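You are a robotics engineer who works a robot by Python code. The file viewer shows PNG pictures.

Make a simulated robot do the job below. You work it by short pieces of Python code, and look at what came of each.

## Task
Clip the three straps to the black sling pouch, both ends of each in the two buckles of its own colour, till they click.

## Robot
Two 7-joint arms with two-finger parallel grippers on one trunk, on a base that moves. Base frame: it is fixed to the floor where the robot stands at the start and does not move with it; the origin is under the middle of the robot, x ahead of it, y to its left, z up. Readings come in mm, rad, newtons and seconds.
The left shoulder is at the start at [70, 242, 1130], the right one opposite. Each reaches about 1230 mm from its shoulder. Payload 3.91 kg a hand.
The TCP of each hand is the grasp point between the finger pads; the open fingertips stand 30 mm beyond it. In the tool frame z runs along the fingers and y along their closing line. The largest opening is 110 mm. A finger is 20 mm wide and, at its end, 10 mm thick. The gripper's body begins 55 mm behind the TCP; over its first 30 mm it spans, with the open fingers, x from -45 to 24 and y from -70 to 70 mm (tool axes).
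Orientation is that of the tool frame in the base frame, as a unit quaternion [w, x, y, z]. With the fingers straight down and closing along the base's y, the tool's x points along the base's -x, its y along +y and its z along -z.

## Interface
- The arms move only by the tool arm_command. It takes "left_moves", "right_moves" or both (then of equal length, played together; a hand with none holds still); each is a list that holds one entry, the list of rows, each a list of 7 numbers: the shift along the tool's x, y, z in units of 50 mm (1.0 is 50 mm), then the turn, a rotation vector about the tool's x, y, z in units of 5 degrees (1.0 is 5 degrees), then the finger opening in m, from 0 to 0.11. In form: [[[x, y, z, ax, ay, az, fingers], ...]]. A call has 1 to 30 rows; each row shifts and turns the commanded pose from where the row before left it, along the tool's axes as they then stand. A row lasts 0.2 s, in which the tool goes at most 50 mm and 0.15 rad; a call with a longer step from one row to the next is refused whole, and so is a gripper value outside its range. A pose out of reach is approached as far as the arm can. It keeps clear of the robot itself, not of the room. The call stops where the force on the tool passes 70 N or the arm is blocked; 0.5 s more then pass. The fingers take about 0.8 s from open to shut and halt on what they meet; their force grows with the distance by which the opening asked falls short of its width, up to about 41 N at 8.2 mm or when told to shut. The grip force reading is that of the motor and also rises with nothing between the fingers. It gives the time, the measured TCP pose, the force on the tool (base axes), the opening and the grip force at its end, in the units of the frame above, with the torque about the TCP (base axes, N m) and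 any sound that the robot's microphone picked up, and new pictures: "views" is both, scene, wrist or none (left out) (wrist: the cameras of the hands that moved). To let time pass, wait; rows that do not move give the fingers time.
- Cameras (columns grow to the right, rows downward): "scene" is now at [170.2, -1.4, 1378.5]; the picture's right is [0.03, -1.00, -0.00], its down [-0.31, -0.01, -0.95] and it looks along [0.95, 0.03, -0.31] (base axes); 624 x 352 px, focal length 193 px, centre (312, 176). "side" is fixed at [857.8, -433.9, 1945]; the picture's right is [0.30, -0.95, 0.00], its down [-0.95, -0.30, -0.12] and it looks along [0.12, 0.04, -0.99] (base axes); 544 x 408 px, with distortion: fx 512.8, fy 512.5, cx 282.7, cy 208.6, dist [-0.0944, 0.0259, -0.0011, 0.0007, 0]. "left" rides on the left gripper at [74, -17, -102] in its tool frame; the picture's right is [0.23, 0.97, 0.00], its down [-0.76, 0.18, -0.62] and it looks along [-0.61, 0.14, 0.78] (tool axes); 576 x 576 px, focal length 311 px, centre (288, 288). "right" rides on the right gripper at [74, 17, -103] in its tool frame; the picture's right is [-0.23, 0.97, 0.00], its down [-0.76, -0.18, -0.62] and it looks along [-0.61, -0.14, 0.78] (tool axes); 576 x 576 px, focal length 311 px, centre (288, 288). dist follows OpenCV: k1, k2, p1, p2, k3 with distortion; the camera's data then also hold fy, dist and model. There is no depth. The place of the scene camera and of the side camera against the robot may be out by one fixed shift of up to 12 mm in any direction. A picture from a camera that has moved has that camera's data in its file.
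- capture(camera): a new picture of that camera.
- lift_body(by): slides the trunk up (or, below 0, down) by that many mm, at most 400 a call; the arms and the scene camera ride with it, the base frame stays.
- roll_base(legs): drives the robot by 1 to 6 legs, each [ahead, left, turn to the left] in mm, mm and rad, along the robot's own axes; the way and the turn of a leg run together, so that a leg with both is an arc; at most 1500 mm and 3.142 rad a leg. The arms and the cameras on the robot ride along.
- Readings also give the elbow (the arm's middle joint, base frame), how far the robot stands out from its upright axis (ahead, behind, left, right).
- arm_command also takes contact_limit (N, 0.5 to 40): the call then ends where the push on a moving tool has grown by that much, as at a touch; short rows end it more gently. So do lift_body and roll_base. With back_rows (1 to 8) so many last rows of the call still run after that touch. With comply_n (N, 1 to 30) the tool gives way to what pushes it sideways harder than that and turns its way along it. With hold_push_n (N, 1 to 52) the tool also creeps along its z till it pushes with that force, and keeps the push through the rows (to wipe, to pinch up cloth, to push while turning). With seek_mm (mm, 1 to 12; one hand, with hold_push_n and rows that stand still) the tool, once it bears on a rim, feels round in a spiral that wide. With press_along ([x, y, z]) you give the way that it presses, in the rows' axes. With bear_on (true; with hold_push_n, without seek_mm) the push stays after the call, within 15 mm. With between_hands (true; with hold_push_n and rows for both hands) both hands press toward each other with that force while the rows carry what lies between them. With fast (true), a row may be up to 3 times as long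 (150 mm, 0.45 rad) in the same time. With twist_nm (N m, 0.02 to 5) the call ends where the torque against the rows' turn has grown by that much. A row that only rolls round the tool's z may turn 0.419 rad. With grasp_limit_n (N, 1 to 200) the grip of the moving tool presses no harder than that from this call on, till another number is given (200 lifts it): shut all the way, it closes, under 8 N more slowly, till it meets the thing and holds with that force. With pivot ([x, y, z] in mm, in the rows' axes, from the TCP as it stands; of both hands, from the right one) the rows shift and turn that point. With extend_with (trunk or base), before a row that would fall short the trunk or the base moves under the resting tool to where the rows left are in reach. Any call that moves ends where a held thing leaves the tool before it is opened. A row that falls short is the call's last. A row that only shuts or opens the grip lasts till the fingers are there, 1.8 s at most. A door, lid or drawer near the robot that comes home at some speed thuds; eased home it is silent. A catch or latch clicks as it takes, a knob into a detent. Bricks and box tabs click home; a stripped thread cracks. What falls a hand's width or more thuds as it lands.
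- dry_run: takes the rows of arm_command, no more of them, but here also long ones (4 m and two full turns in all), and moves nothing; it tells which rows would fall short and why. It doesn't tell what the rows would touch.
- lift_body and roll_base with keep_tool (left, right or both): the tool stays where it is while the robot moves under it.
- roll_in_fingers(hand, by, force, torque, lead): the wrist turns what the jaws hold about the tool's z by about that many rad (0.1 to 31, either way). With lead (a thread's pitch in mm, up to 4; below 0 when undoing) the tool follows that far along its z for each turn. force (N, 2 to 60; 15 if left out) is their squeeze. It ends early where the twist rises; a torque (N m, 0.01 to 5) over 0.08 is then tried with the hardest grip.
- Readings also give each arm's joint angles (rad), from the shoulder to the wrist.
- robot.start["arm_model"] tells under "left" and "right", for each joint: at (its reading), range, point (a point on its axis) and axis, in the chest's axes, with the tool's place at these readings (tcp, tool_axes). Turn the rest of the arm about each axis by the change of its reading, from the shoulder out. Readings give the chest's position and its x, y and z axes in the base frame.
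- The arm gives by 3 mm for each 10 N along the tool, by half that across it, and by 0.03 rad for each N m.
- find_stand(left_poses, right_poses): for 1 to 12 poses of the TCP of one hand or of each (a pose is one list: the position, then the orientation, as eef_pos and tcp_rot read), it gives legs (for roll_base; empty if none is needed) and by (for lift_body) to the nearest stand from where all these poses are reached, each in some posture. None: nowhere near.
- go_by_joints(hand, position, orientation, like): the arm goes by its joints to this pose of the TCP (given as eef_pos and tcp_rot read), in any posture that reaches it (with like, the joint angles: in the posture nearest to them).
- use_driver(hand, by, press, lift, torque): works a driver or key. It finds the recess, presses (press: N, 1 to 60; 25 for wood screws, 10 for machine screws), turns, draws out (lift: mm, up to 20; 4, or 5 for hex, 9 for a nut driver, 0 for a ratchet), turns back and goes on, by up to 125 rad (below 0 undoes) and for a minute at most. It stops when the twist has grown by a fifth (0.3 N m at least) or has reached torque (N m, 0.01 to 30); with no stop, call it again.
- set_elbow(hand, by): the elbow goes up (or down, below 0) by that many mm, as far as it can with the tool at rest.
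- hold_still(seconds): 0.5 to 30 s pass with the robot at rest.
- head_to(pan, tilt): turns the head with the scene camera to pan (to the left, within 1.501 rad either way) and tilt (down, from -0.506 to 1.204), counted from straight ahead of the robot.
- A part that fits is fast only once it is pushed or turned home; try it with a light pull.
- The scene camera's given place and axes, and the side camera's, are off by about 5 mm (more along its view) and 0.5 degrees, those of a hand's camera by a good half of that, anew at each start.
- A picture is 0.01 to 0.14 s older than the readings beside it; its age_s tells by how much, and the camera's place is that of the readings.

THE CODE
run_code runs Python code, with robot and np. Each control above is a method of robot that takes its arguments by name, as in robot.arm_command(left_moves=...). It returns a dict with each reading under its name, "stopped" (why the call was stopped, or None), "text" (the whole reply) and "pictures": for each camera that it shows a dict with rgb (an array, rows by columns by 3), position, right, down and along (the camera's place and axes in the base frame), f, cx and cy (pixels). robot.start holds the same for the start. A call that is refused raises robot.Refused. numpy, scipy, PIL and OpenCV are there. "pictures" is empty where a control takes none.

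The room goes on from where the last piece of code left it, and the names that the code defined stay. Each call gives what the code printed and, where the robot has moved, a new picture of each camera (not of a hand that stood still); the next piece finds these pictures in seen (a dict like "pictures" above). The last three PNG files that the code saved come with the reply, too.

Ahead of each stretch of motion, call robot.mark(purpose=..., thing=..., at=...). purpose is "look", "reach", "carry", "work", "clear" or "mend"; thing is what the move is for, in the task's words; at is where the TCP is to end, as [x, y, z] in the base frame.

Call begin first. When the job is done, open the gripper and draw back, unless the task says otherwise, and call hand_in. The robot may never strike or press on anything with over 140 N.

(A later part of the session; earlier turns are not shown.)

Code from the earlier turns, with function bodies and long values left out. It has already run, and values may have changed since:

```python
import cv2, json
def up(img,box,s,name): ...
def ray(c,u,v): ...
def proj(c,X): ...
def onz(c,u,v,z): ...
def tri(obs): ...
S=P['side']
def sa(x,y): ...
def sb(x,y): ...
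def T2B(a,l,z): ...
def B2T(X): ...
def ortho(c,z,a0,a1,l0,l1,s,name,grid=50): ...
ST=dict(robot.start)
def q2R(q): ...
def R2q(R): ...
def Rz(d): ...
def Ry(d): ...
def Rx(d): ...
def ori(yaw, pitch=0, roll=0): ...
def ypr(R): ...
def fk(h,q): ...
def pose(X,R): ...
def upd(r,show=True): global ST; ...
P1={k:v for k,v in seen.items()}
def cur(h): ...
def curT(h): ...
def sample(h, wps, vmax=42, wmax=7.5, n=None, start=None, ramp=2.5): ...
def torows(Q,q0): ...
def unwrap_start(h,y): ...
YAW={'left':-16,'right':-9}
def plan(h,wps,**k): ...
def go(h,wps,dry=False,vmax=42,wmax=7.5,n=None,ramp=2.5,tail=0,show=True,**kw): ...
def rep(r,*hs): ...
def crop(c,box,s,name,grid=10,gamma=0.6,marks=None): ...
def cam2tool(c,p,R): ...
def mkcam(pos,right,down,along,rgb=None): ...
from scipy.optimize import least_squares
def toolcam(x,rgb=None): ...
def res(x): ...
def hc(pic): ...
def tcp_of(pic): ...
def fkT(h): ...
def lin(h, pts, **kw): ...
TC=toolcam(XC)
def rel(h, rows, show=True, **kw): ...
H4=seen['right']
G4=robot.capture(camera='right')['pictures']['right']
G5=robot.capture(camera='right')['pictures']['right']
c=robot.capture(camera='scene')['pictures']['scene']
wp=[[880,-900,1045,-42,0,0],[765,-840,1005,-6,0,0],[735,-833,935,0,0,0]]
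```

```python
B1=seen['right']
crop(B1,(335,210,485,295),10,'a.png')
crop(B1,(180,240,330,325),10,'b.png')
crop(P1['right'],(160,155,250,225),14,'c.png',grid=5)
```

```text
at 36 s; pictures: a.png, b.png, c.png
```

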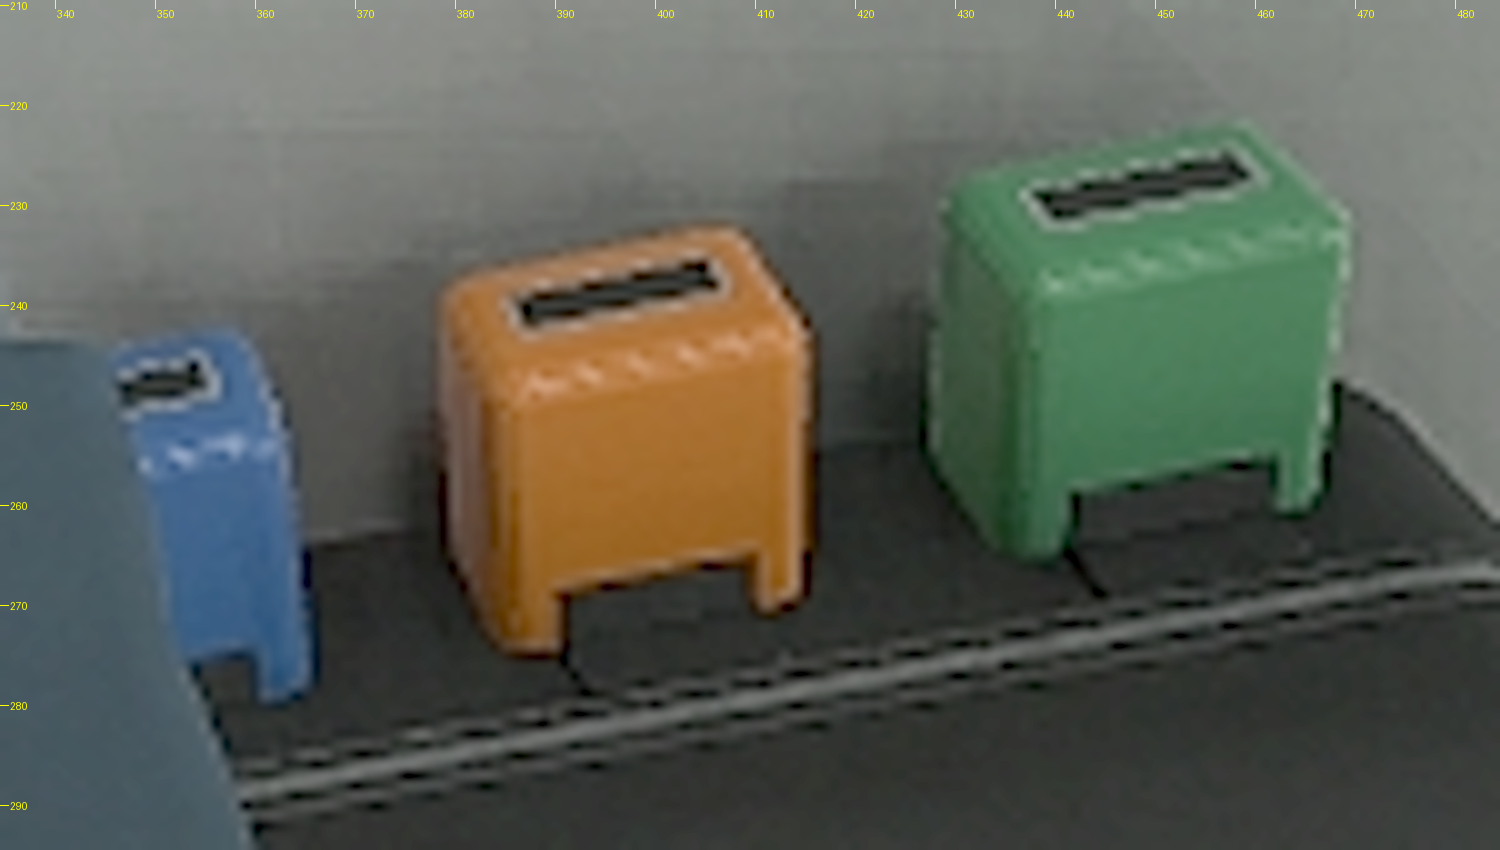

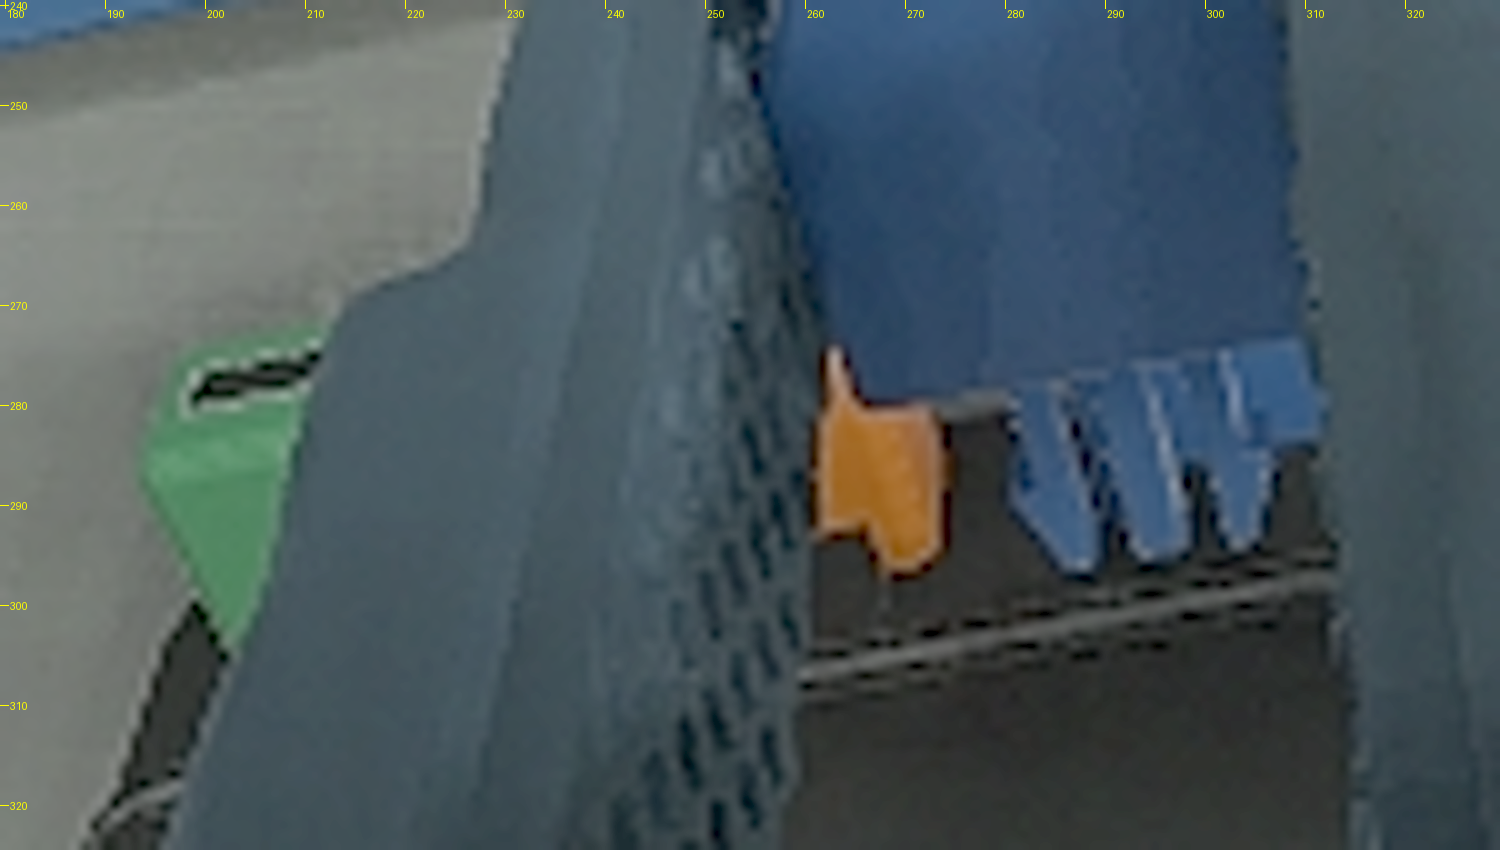

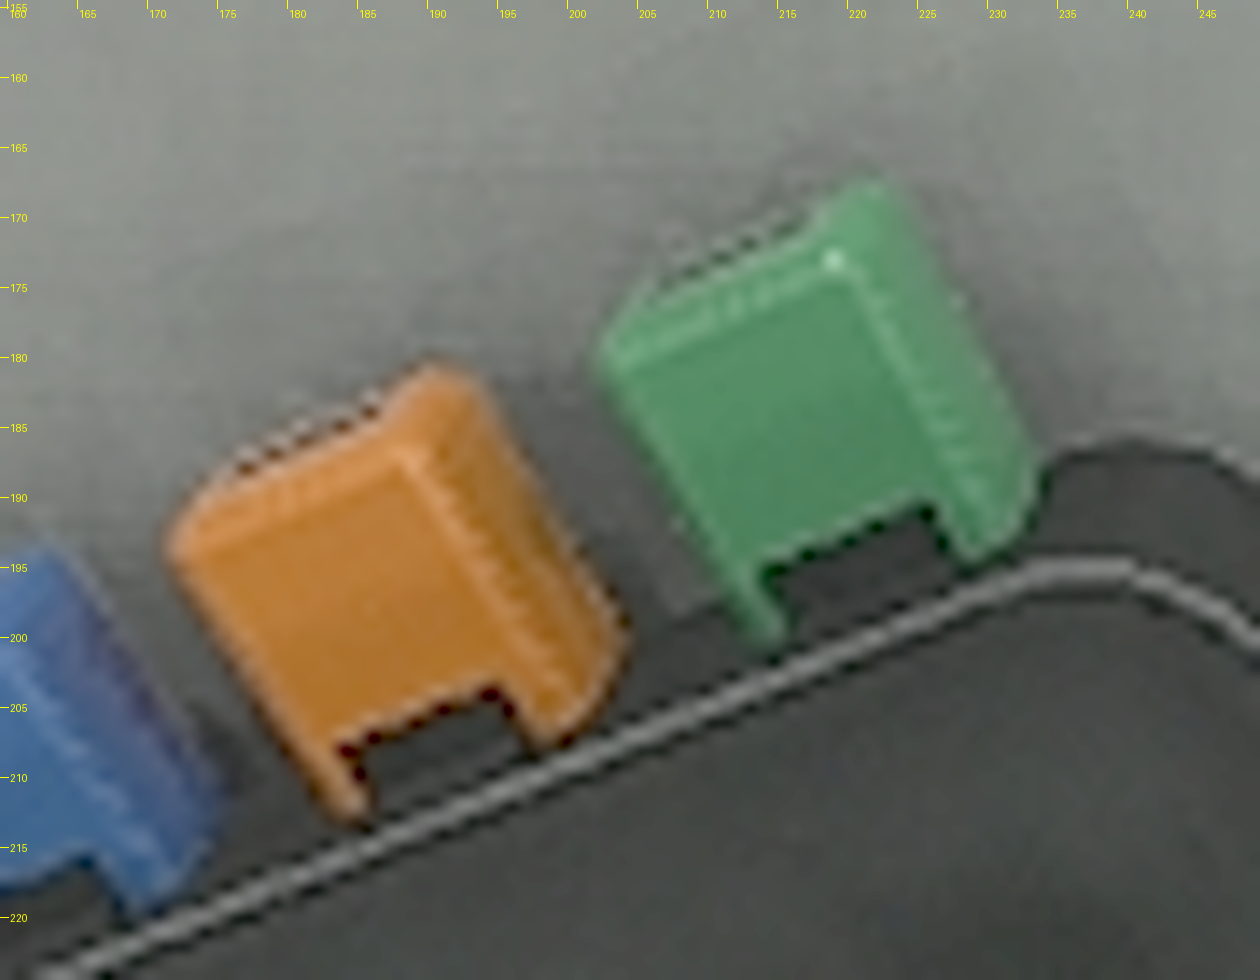

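```python
b1=hc(B1);c1=hc(P1['right'])
for p,q in [((390.3,268.8),(183.7,207.8)),((410,264.7),(195,203.3)),((441.5,258.8),(213.7,195.3)),((462,254.7),(225.7,190.5)),((360,274.3),(165.8,215.5))]:
    X,e=tri([(b1,*p),(c1,*q)]);print(B2T(X),e)
p,R=tcp_of(B1);print(B2T(p),ypr(R))
for z in (818,821,824,827,830):
    g=B2T(onz(b1,448.6,228.2,z));o=B2T(onz(b1,396,238.7,z));gr=B2T(onz(b1,198.8,278.5,z));gl=B2T(onz(b1,438.7,230.2,z));gl2=B2T(onz(b1,458.6,226.2,z));bl=B2T(onz(b1,355,247,z))
    print(z,g,o,'sp',np.linalg.norm(g-o),np.linalg.norm(gr-gl)/5,np.linalg.norm(bl-gl2)/2,'mouth w',np.linalg.norm(gl2-gl),'yaw',np.degrees(np.arctan2(-(gl-gr)[0],(gl-gr)[1])))
# spacing from the side camera
I=S['rgb'].astype(float)
prof=I[222:226,305:420].mean(0);print(np.round(prof.max(1)-prof.min(1)).astype(int))
```

```text
[ 822.1  -764.15  832.65] [1.0, 1.0]
[ 822.02 -748.78  832.73] [1.4, 1.4]
[ 822.1  -724.34  832.38] [1.2, 1.2]
[ 822.14 -708.97  832.34] [1.4, 1.4]
[ 821.99 -788.71  832.95] [1.3, 1.3]
[ 734.85 -831.02  935.19] [-0.24  0.2   0.22]
818 [ 803.27 -714.38  818.  ] [ 803.21 -754.93  818.  ] sp 40.54483088331613 40.744107660011885 40.4977359291379 mouth w 14.98726644692394 yaw 0.027434510816881252
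821 [ 801.33 -715.71  821.  ] [ 801.26 -755.7   821.  ] sp 39.99191707948095 40.188476299382906 39.94546436377523 mouth w 14.782883636101305 yaw 0.027434510816903564
824 [ 799.38 -717.04  824.  ] [ 799.32 -756.48  824.  ] sp 39.43900327564576 39.63284493875395 39.39319279841256 mouth w 14.57850082527867 yaw 0.027434510816926484
827 [ 797.44 -718.37  827.  ] [ 797.38 -757.25  827.  ] sp 38.886089471810344 39.077213578124926 38.84092123304988 mouth w 14.374118014456036 yaw 0.027434510816883428
830 [ 795.49 -719.69  830.  ] [ 795.43 -758.03  830.  ] sp 38.33317566797527 38.52158221749595 38.28864966768721 mouth w 14.169735203633401 yaw 0.027434510816906732
[  6   6   6   8  14  24  32  36  36  37  37  37  36  36  35  30  18   8   3   4   5  11  28  58  86  99 102 102 103 102 102 102  99  89  66  35  13
   5   4   2   3  13  30  45  51  52  52  52  52  51  51  48  39  23   8   2   1   3  12  27  40  47  50  50  50  50  50  50  50  49  42  28  12   2
   2   6  17  39  65  87  96  97  97  96  96  96  95  94  86  65  36  14   6   5   7  14  23  30  34  36  36  36  36  36  36  37  34  25  12   7   4
   5   5   6   6]
at 36 s; pictures: none, as the robot has not moved
```

```python
r=go('right',[[750,-835,880,0,0,0],[763.5,-836,846.2,0,0,0]],vmax=16,tail=1)
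B2=robot.capture(camera='right')['pictures']['right']
crop(B2,(235,245,385,345),10,'a.png')
crop(B2,(360,230,560,340),7,'b.png')
crop(B2,(100,270,250,360),10,'c.png')
```

```text
stopped: None t 38.0
  right T [ 764.23 -836.8   844.7     0.64    0.21   -0.15] F [-0.26  0.18  1.  ] tq [0.   0.   0.04] w 23.9 gf 22.2 
    elbow [ 292.93 -873.15 1222.9 ] q [0.056, 1.754, -0.391, 1.951, 1.613, -1.187, 0.162]
  extra {"right joints allow a turn about the tool's z of": [2.793, -3.142]}
at 38 s; pictures: scene, right, side, a.png, b.png, c.png
```

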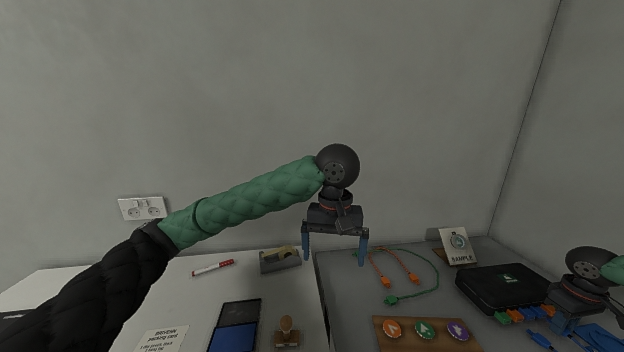

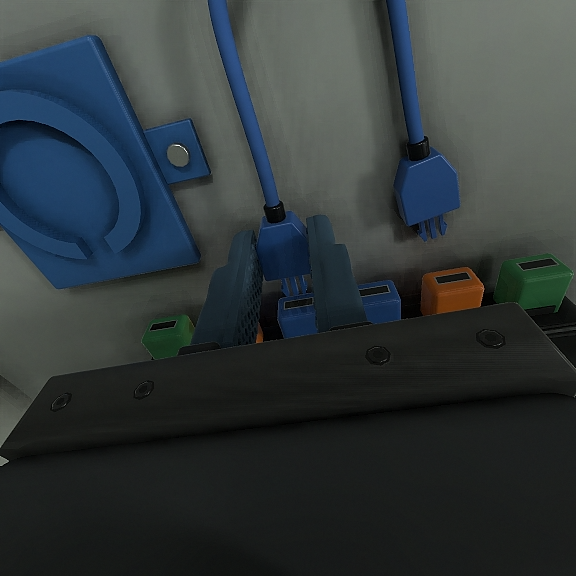

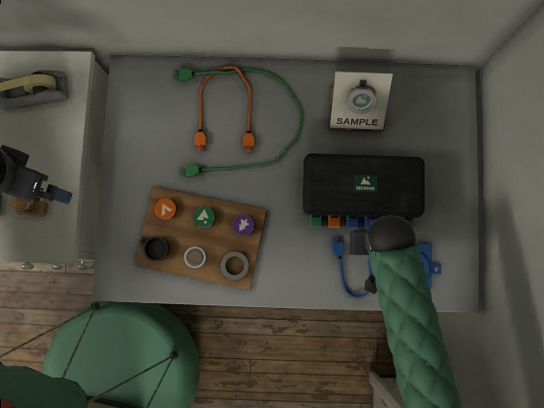

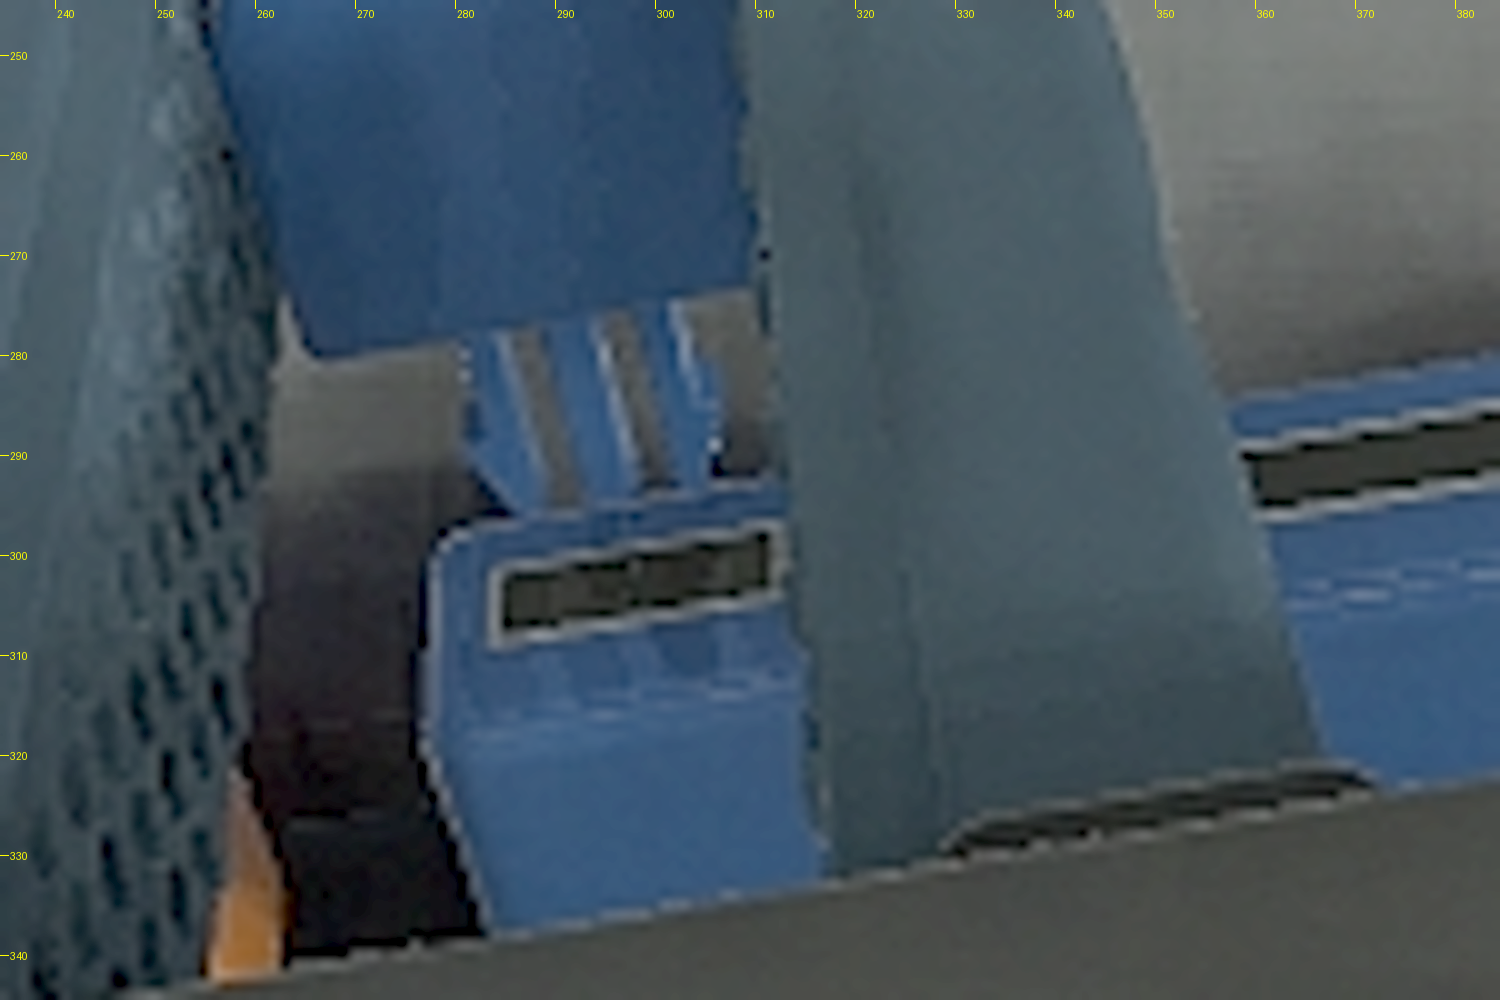

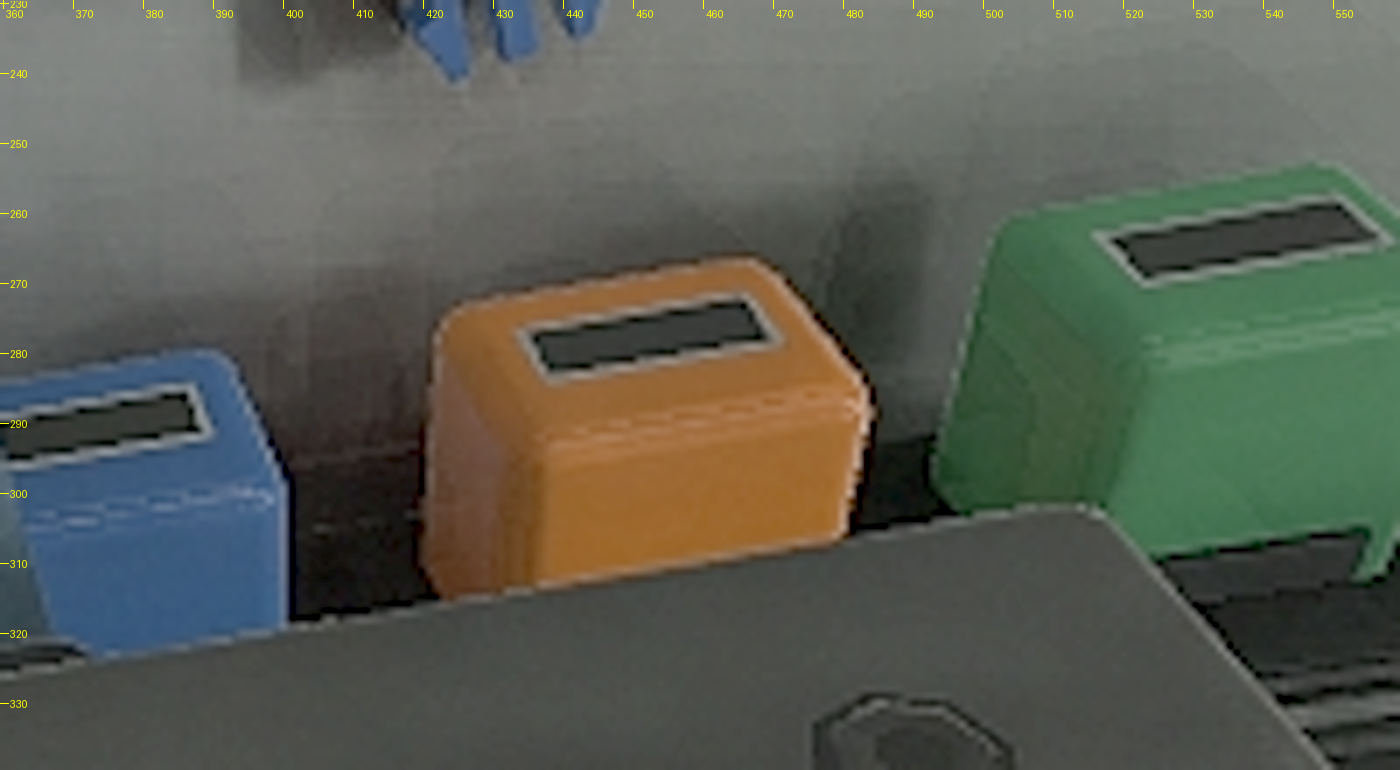

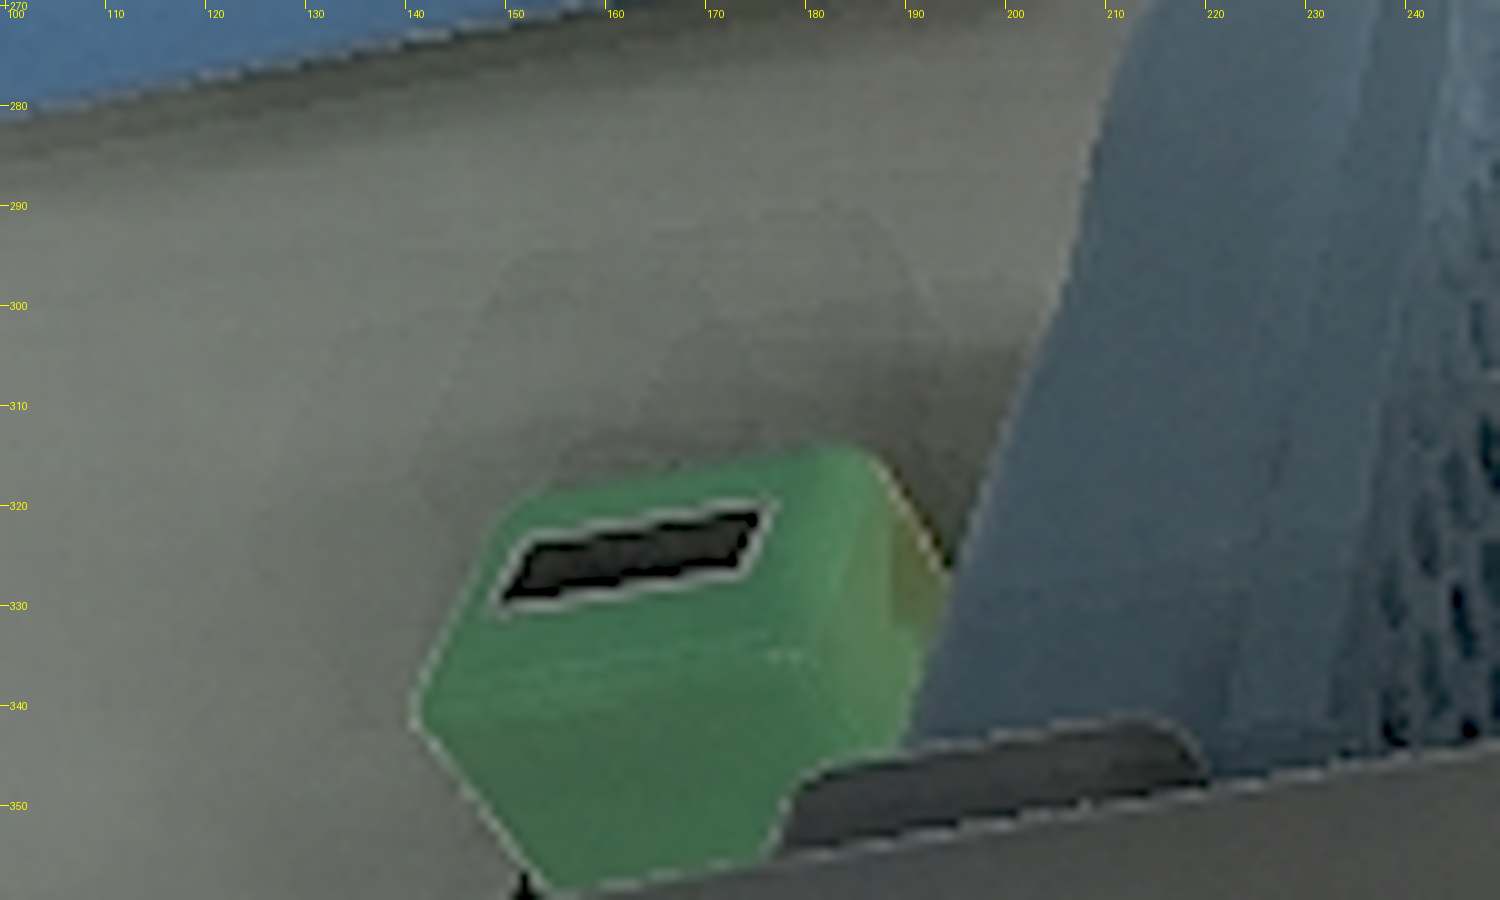

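```python
def mouth(pic,u,v,win=(24,10)):
    # centroid of the dark, grey mouth enclosed by its pale rim
    s=6;x0,y0=int(u)-win[0],int(v)-win[1]
    im=cv2.resize(pic['rgb'][y0:y0+2*win[1]+1,x0:x0+2*win[0]+1],None,fx=s,fy=s,interpolation=cv2.INTER_CUBIC).astype(float)
    g=im.max(2);cx,cy=int((u-x0+.5)*s),int((v-y0+.5)*s)
    g0=np.median(g[cy-s:cy+s,cx-4*s:cx+4*s]);th=g0+0.45*(np.percentile(g[cy-6*s:cy+6*s,cx-3*s:cx+3*s],90)-g0)
    n,lab=cv2.connectedComponents((g<th).astype(np.uint8));m=lab==lab[cy,cx];ys,xs=np.nonzero(m)
    return np.array([x0+(xs.mean()+.5)/s-.5,y0+(ys.mean()+.5)/s-.5]),m.sum()/s/s
# buckle index 0..5 from left (green L) to right (green R)
def fitrow(obs,cam=None,sp=40.,yaw0=0):
    cam=cam or TC
    def P(x,i): return np.array([x[0],x[1],x[2]])+(i-x[5])*sp*np.array([np.sin(x[3]),-np.cos(x[3]),np.sin(x[4])])
    i0=obs[0][0]
    def rs(y):
        x=np.r_[y,i0]
        return np.r_[np.concatenate([(proj(cam,P(x,i))-uv)/.3 for i,uv in obs]),y[4]/0.003,y[3]/0.05]
    f=least_squares(rs,[-37,0,23,0,0]);x=np.r_[f.x,i0]
    return P(x,i0),np.degrees(x[3:5]),f.fun[:-2]*.3
obs=[]
for i,(u,v) in [(3,(298.1,302.8)),(5,(162.8,325)),(1,(452.2,277.7)),(0,(536.9,263.9))]:
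    m,A=mouth(B2,u,v);print(i,m,A);obs.append((i,m))
print(fitrow(obs))
o1=[(0,mouth(B1,448.6,228.2,(16,8))[0]),(1,mouth(B1,396,238.7,(16,8))[0])];print(o1)
for (i,m) in o1:
    X,e=tri([(hc(B1),*m),(hc(B2),*dict(obs)[i])]);print(B2T(X),e)
p,R=tcp_of(B2);print(B2T(p),ypr(R))
for z in (21,22,23,24): print(z,[onz(TC,*q,z) for q in [(287.3,296.3),(295,295),(303.5,293.7)]])
print([onz(TC,*q,17.8) for q in [(265,280.5),(309.7,273),(260.5,228.3),(290,222.3)]])
print(ST['stands out'])
```

```text
3 [298.21 302.76] 161.0
5 [162.77 325.12] 132.41666666666666
1 [452.12 277.56] 209.69444444444446
0 [536.95 263.65] 221.94444444444446
(array([-36.25,  -0.5 ,  24.36]), array([ 0.76, -0.03]), array([ 0.04,  0.06, -0.  , -0.05, -0.08,  0.01,  0.05, -0.03]))
[(0, array([448.74, 228.23])), (1, array([396.15, 238.83]))]
[ 802.08 -714.99  819.73] [0.1, 0.1]
[ 802.26 -755.15  819.55] [0.1, 0.1]
[ 764.23 -835.67  845.5 ] [ 0.64  0.41 -0.22]
21 [array([-27.62,  -4.6 ,  21.  ]), array([-27.67,  -0.5 ,  21.  ]), array([-27.81,   3.98,  21.  ])]
22 [array([-28.44,  -4.79,  22.  ]), array([-28.49,  -0.66,  22.  ]), array([-28.63,   3.85,  22.  ])]
23 [array([-29.26,  -4.99,  23.  ]), array([-29.31,  -0.82,  23.  ]), array([-29.45,   3.73,  23.  ])]
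24 [array([-30.08,  -5.18,  24.  ]), array([-30.13,  -0.98,  24.  ]), array([-30.27,   3.6 ,  24.  ])]
[array([-12.73, -12.28,  17.8 ]), array([-13.24,   9.79,  17.8 ]), array([14.94, -6.5 , 17.8 ]), array([14.81,  6.52, 17.8 ])]
[661.0, 270.0, 495.0, 865.0]
at 38 s; pictures: none, as the robot has not moved
```

```python
robot.mark(purpose='work',thing='blue strap, first end into the right blue buckle',at=list(T2B(788,-836,844.5)))
rows=[[-3,0.4,0.4,0,0,0.7,0.0],[-3,0,0,0,0,0,0.0]]+[[-1.5,0,0,0,0,0,0.0]]*12
r=rel('right',rows,contact_limit=5)
B3=robot.capture(camera='right')['pictures']['right']
crop(B3,(235,225,385,325),8,'a.png')
print(r['text'][-400:])
```

```text
stopped: stopped in row 7 (right hand): the force on the tool changed by as much as was asked; the commanded pose now lies on the row's line, as far along as the tool got t 39.9
  right T [ 773.9  -835.69  846.     -0.28    0.2    -0.26] F [ 1.09 -1.66  1.2 ] tq [-0.07 -0.01 -0.04] w 23.9 gf 22.2 
    elbow [ 292.64 -874.52 1199.9 ] q [0.042, 1.709, -0.339, 1.936, 1.587, -1.236, 0.183]
  extra {"right joints allow a turn about the tool's z of": [2.793, -3.142], 'stopped in row 7 (right hand)': "the force on the tool changed by as much as was asked; the commanded pose now lies on the row's line, as far along as the tool got"}
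bot x, y, heading: [331.0, 3.5, 0.116]
stands out: [661.0, 270.0, 494.0, 866.0]
chest position: [340.0, -3.3, 1137.2]
chest axes: [[0.9934, 0.1146, -0.0076], [-0.1145, 0.9934, 0.0043], [0.008, -0.0034, 1.0]]
head pan, tilt: [0.026, 0.307]
stopped in row 7 (right hand): the force on the tool changed by as much as was asked; the commanded pose now lies on the row's line, as far along as the tool got
at 40 s; pictures: scene, right, side, a.png
```

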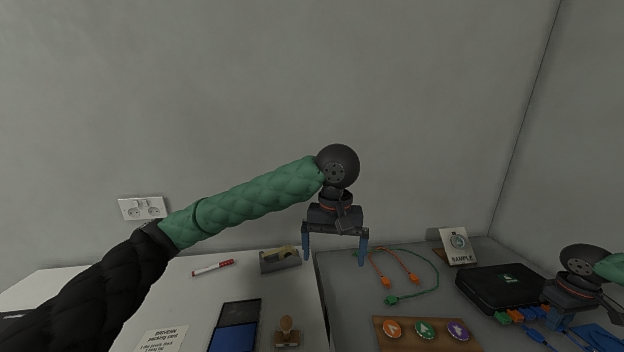

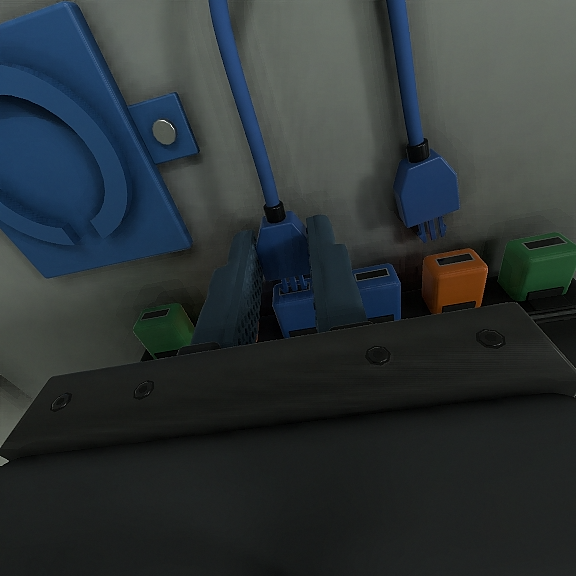

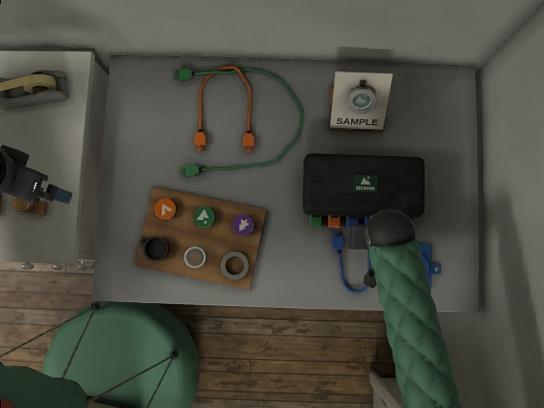

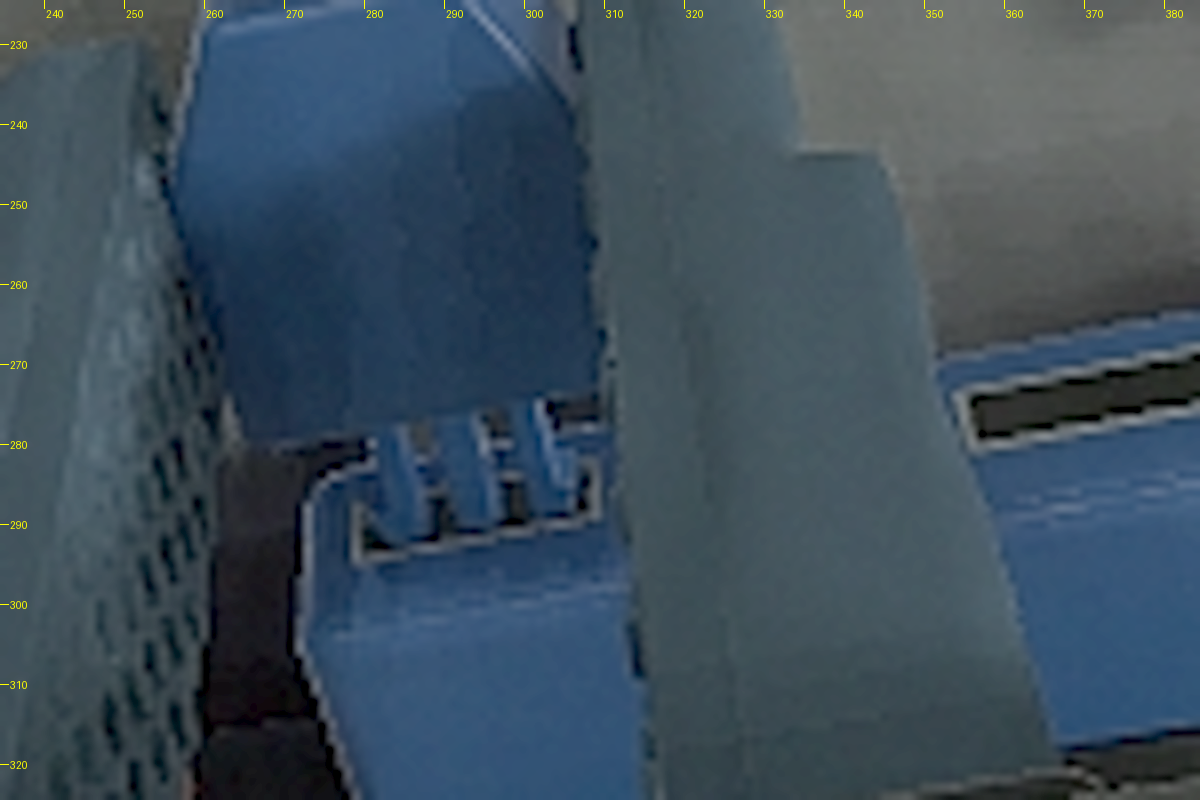

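```python
def rowobs(pic,P3,yaw=0,idx=(0,1,5),i0=3):
    obs=[]
    for i in idx:
        X=np.array(P3)+(i-i0)*40*np.array([np.sin(np.radians(yaw)),-np.cos(np.radians(yaw)),0])
        u,v=proj(TC,X)
        try:
            m,A=mouth(pic,u,v)
            if 60<A<330: obs.append((i,m))
            else: print('skip',i,A,u,v)
        except Exception as e: print('skip',i,e)
    return obs
def rowin(pic,P3,idx,i0,yaw=0):
    obs=rowobs(pic,P3,yaw,idx,i0);P,ang,rs=fitrow(obs)
    a=np.radians(ang);P=P+(i0-obs[0][0])*40*np.array([np.sin(a[0]),-np.cos(a[0]),np.sin(a[1])])
    print('mouth',i0,'in tool',P,'ang',ang,'res',np.abs(rs).max(),'n',len(obs));return P,ang
P3,ang=rowin(B3,[-26.3,-0.3,24],(0,1,5),3)
p,R=tcp_of(B3);print(B2T(p),ypr(R),B2T(p+R@P3))
p,R=tcp_of(B2);print(B2T(p+R@np.array([-36.25,-0.5,24.36])))
def shift(a,b,box):
    x0,y0,x1,y1=box
    A=cv2.cvtColor(a,cv2.COLOR_RGB2GRAY).astype(np.float32);B=cv2.cvtColor(b,cv2.COLOR_RGB2GRAY).astype(np.float32)
    W=np.array([[1,0,x0],[0,1,y0]],np.float32)
    cc,W=cv2.findTransformECC(A[y0:y1,x0:x1],B,W,cv2.MOTION_TRANSLATION,(3,100,1e-6),None,3)
    return W[:,2]-[x0,y0],cc
def pouchshift(pic=None):
    pic=pic or robot.capture(camera='side')['pictures']['side']
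    for n,b in [('logo',(348,168,384,198)),('backL',(296,146,322,170)),('backR',(408,148,432,172))]:
        try:
            d,cc=shift(S['rgb'],pic['rgb'],b);print(n,'a,l mm',np.round([-d[1]*2.12,-d[0]*2.12],1),round(cc,2),end='; ')
        except Exception as e: print(n,'fail',end='; ')
    print()
pouchshift()
```

```text
mouth 3 in tool [-25.83  -0.57  24.33] ang [-0.09 -0.03] res 0.05048639709480085 n 3
[ 775.23 -835.34  844.79] [-0.16  0.34 -0.15] [ 801.2  -836.04  820.62]
[ 800.66 -835.86  821.41]
logo a,l mm [0.1 0.3] 0.99; backL a,l mm [ 0.7 -0. ] 0.99; backR a,l mm [-2.8 -0.9] 0.95;
at 40 s; pictures: none, as the robot has not moved
```

```python
r=rel('right',[[-1.5,0,0,0,0,0,0.0]]*5,contact_limit=20)
B4=robot.capture(camera='right')['pictures']['right']
crop(B4,(235,225,385,325),8,'a.png')
P4,ang=rowin(B4,[-20,-0.3,24],(0,1,5),3);pouchshift()
```

```text
stopped: None t 41.2
  right T [ 781.2  -834.85  844.8    -0.17    0.21   -0.14] F [-3.75  1.06  4.8 ] tq [ 0.   -0.02 -0.01] w 23.9 gf 22.8 
    elbow [ 296.87 -877.59 1180.2 ] q [0.031, 1.667, -0.297, 1.923, 1.562, -1.281, 0.182]
  extra {"right joints allow a turn about the tool's z of": [2.793, -3.142]}
mouth 3 in tool [-19.96  -0.3   24.32] ang [ 0.21 -0.05] res 0.07664454286117463 n 3
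logo a,l mm [0.8 0.6] 0.98; backL a,l mm [1.7 0.2] 0.98; backR a,l mm [-2.  -0.5] 0.95;
at 41 s; pictures: scene, right, side, a.png
```

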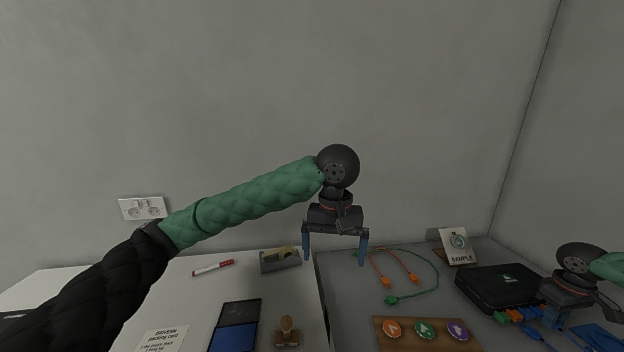

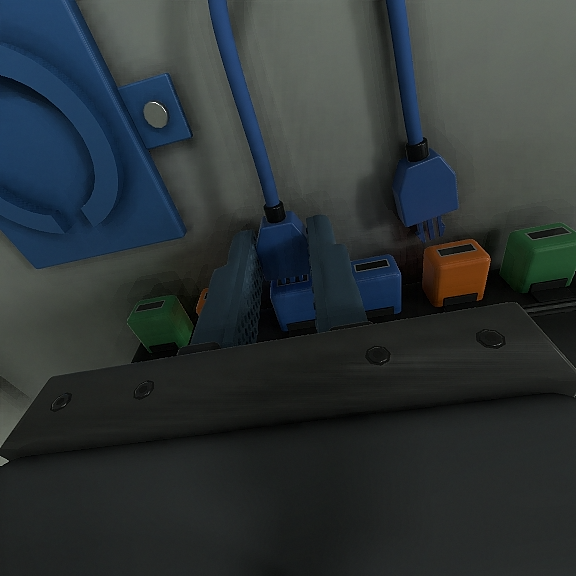

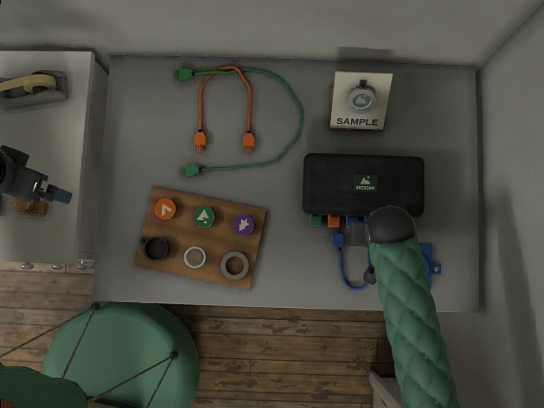

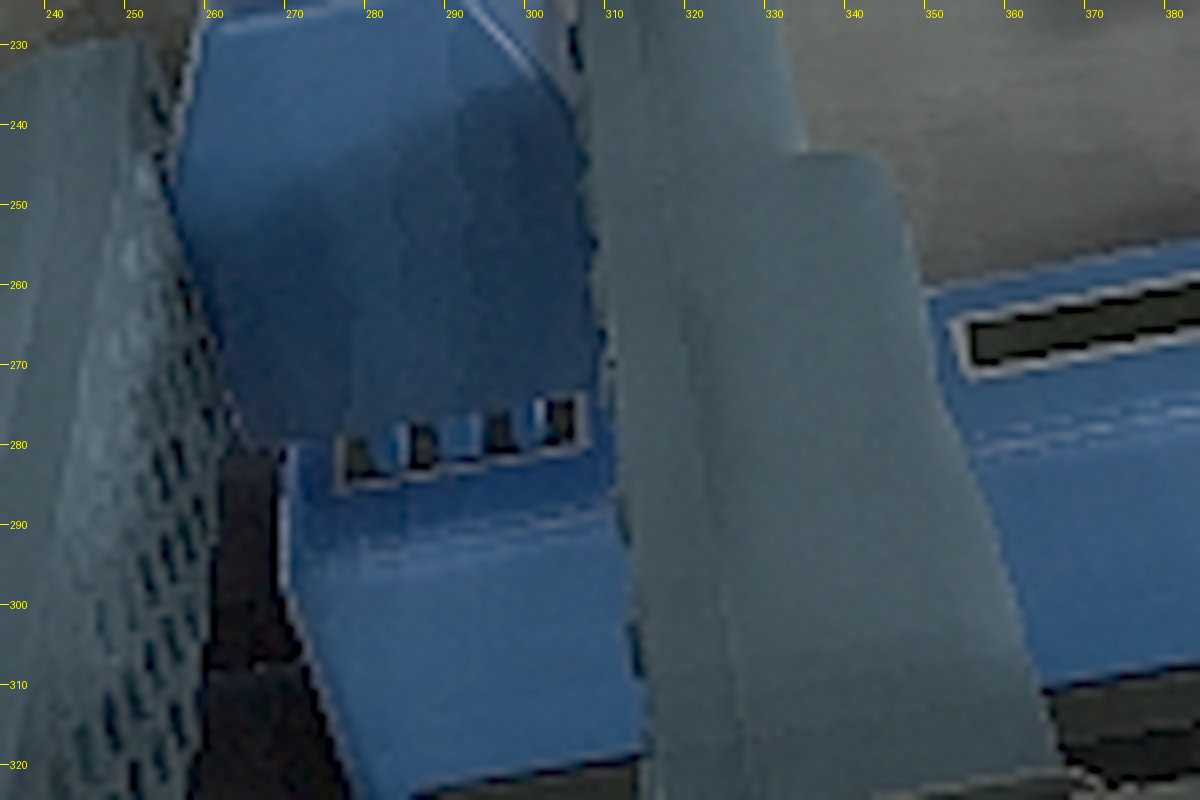

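```python
X,e=tri([(hc(P1['right']),196,292),(S,371.5,191)]);print(B2T(X),e)
ortho(hc(H4),860,880,1000,-990,-880,6,'a.png',grid=10)
ortho(hc(P1['right']),862,780,1000,-980,-660,4,'b.png',grid=20)
YAW['left']=-17
wpL=[[915,-540,1025,-72,24,0,0.04],[925,-760,940,-90,35,0,0.016],[925,-791,915,-90,35,0,0.016]]
go('left',wpL,dry=True,vmax=38)
go('left',wpL+[[925,-791,885,-90,35,0]],dry=True,vmax=38)
```

```text
[ 901.22 -819.66  859.83] [25.1, 25.1]
20 every row is in reach
20 left hand would fall short: row 18 (row 18: joint 2 at its end (1 is at the shoulder); short by 3.0 mm and 0.0 rad; no clear posture reaches the last pose from here; it does with the base 100.0 mm ahead and 0.0 to the left; it does with the tool turned by [-0.14, -0.192, 0.105] rad about the base axes; with extend_with the robot looks for a place from which the rows are in reach)
at 41 s; pictures: scene, side, a.png, b.png
```

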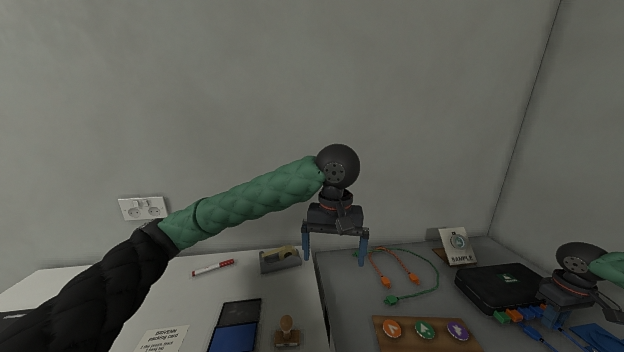

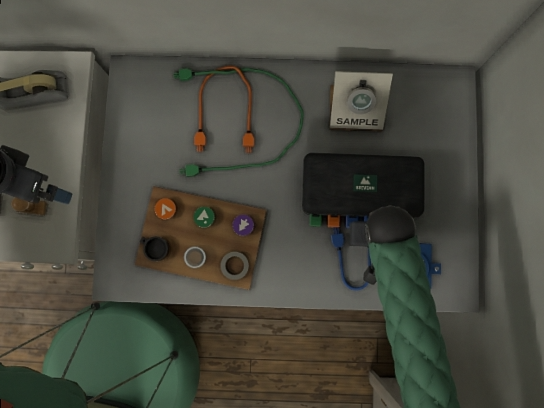

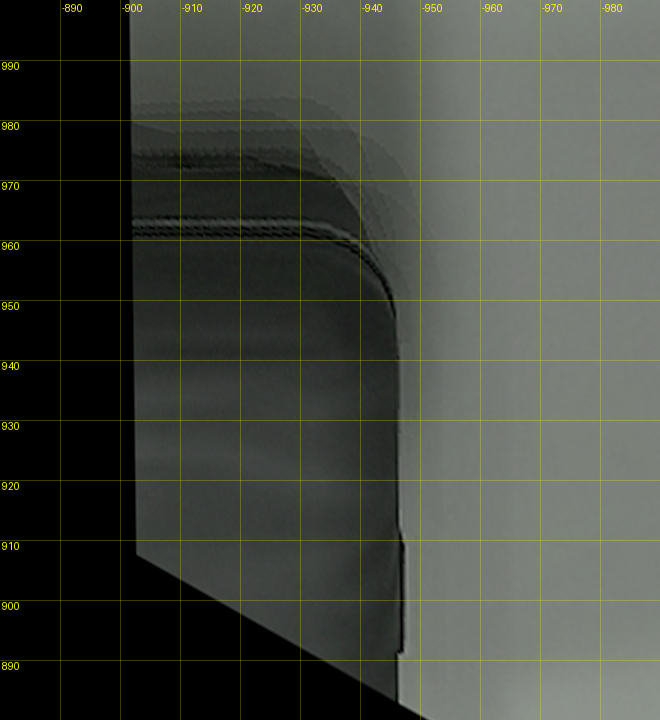

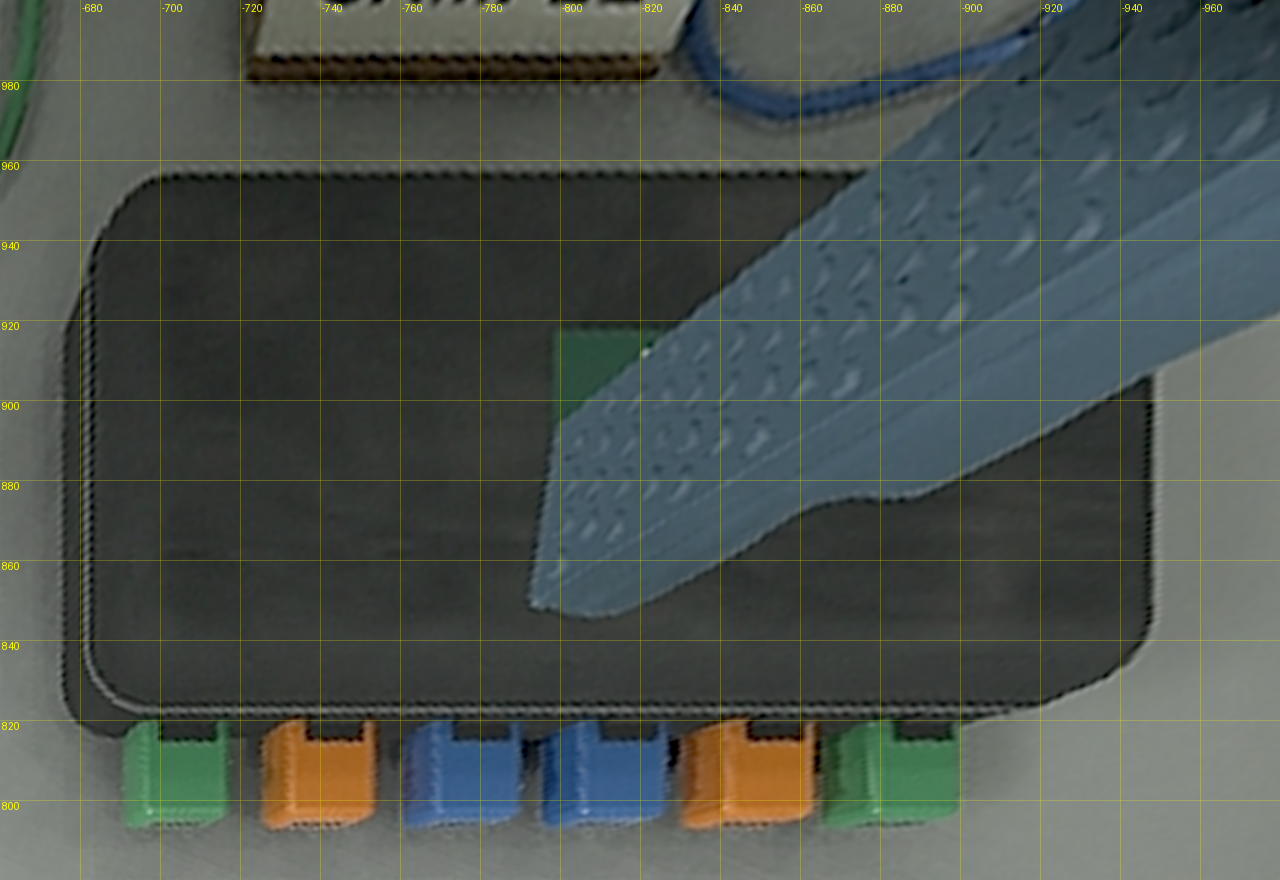

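```python
def holdpose(a,l,ztop,yaw,pit):
    R=ori(yaw,pit,0);p=T2B(a,l,ztop)-R@np.array([10,0,30.]);return list(B2T(p))+[yaw,pit,0]
for a,l,yaw,pit in [(925,-800,-90,45),(925,-815,-90,50),(925,-790,-90,42),(925,-780,-90,40),(925,-815,-90,45)]:
    hp=holdpose(a,l,845,yaw,pit);print(a,l,yaw,pit,np.round(hp),end=' ')
    go('left',[[915,-540,1025,-72,24,0,0.04],[hp[0],hp[1]+25,940,yaw,pit,0,0.016],hp],dry=True,vmax=38)
```

```text
925 -800 -90 45 [ 925. -786.  873.  -90.   45.    0.] 20 every row is in reach
925 -815 -90 50 [ 925. -798.  872.  -90.   50.    0.] 21 every row is in reach
925 -790 -90 42 [ 925. -777.  874.  -90.   42.    0.] 20 every row is in reach
925 -780 -90 40 [ 925. -768.  874.  -90.   40.    0.] 20 every row is in reach
925 -815 -90 45 [ 925. -801.  873.  -90.   45.    0.] 21 every row is in reach
at 41 s; pictures: scene, side
```

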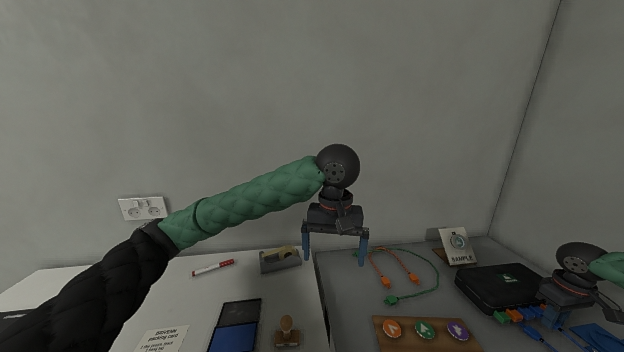

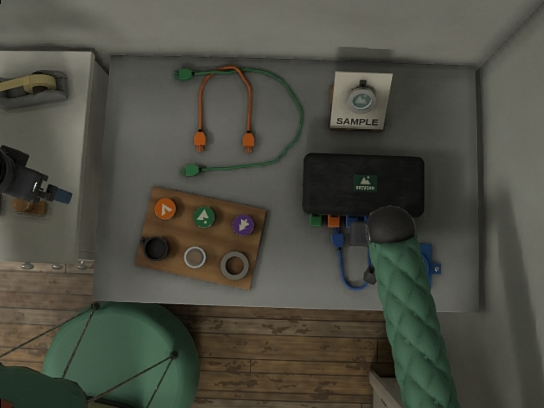

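```python
hp=holdpose(925,-810,882,-90,45)
robot.mark(purpose='reach',thing='sling pouch, to hold it down',at=list(T2B(hp[0],hp[1],hp[2]-18)))
r=go('left',[[915,-540,1025,-72,28,0,0.04],[hp[0],hp[1]+35,945,-90,45,0,0.016],hp+[0.016]],vmax=38)
```

```text
stopped: None t 46.4
  left T [ 925.92 -793.9   912.2   -89.53   44.83   -0.2 ] F [ 0.17 -0.15  1.  ] tq [-0.01 -0.04  0.01] w 16.6 gf 0.1 
    elbow [ 866.98 -155.64 1017.6 ] q [1.332, -0.351, -1.408, 1.061, 1.276, -0.876, -0.035]
  extra {"left joints allow a turn about the tool's z of": [2.967, -3.142]}
at 46 s; pictures: scene, left, side
```

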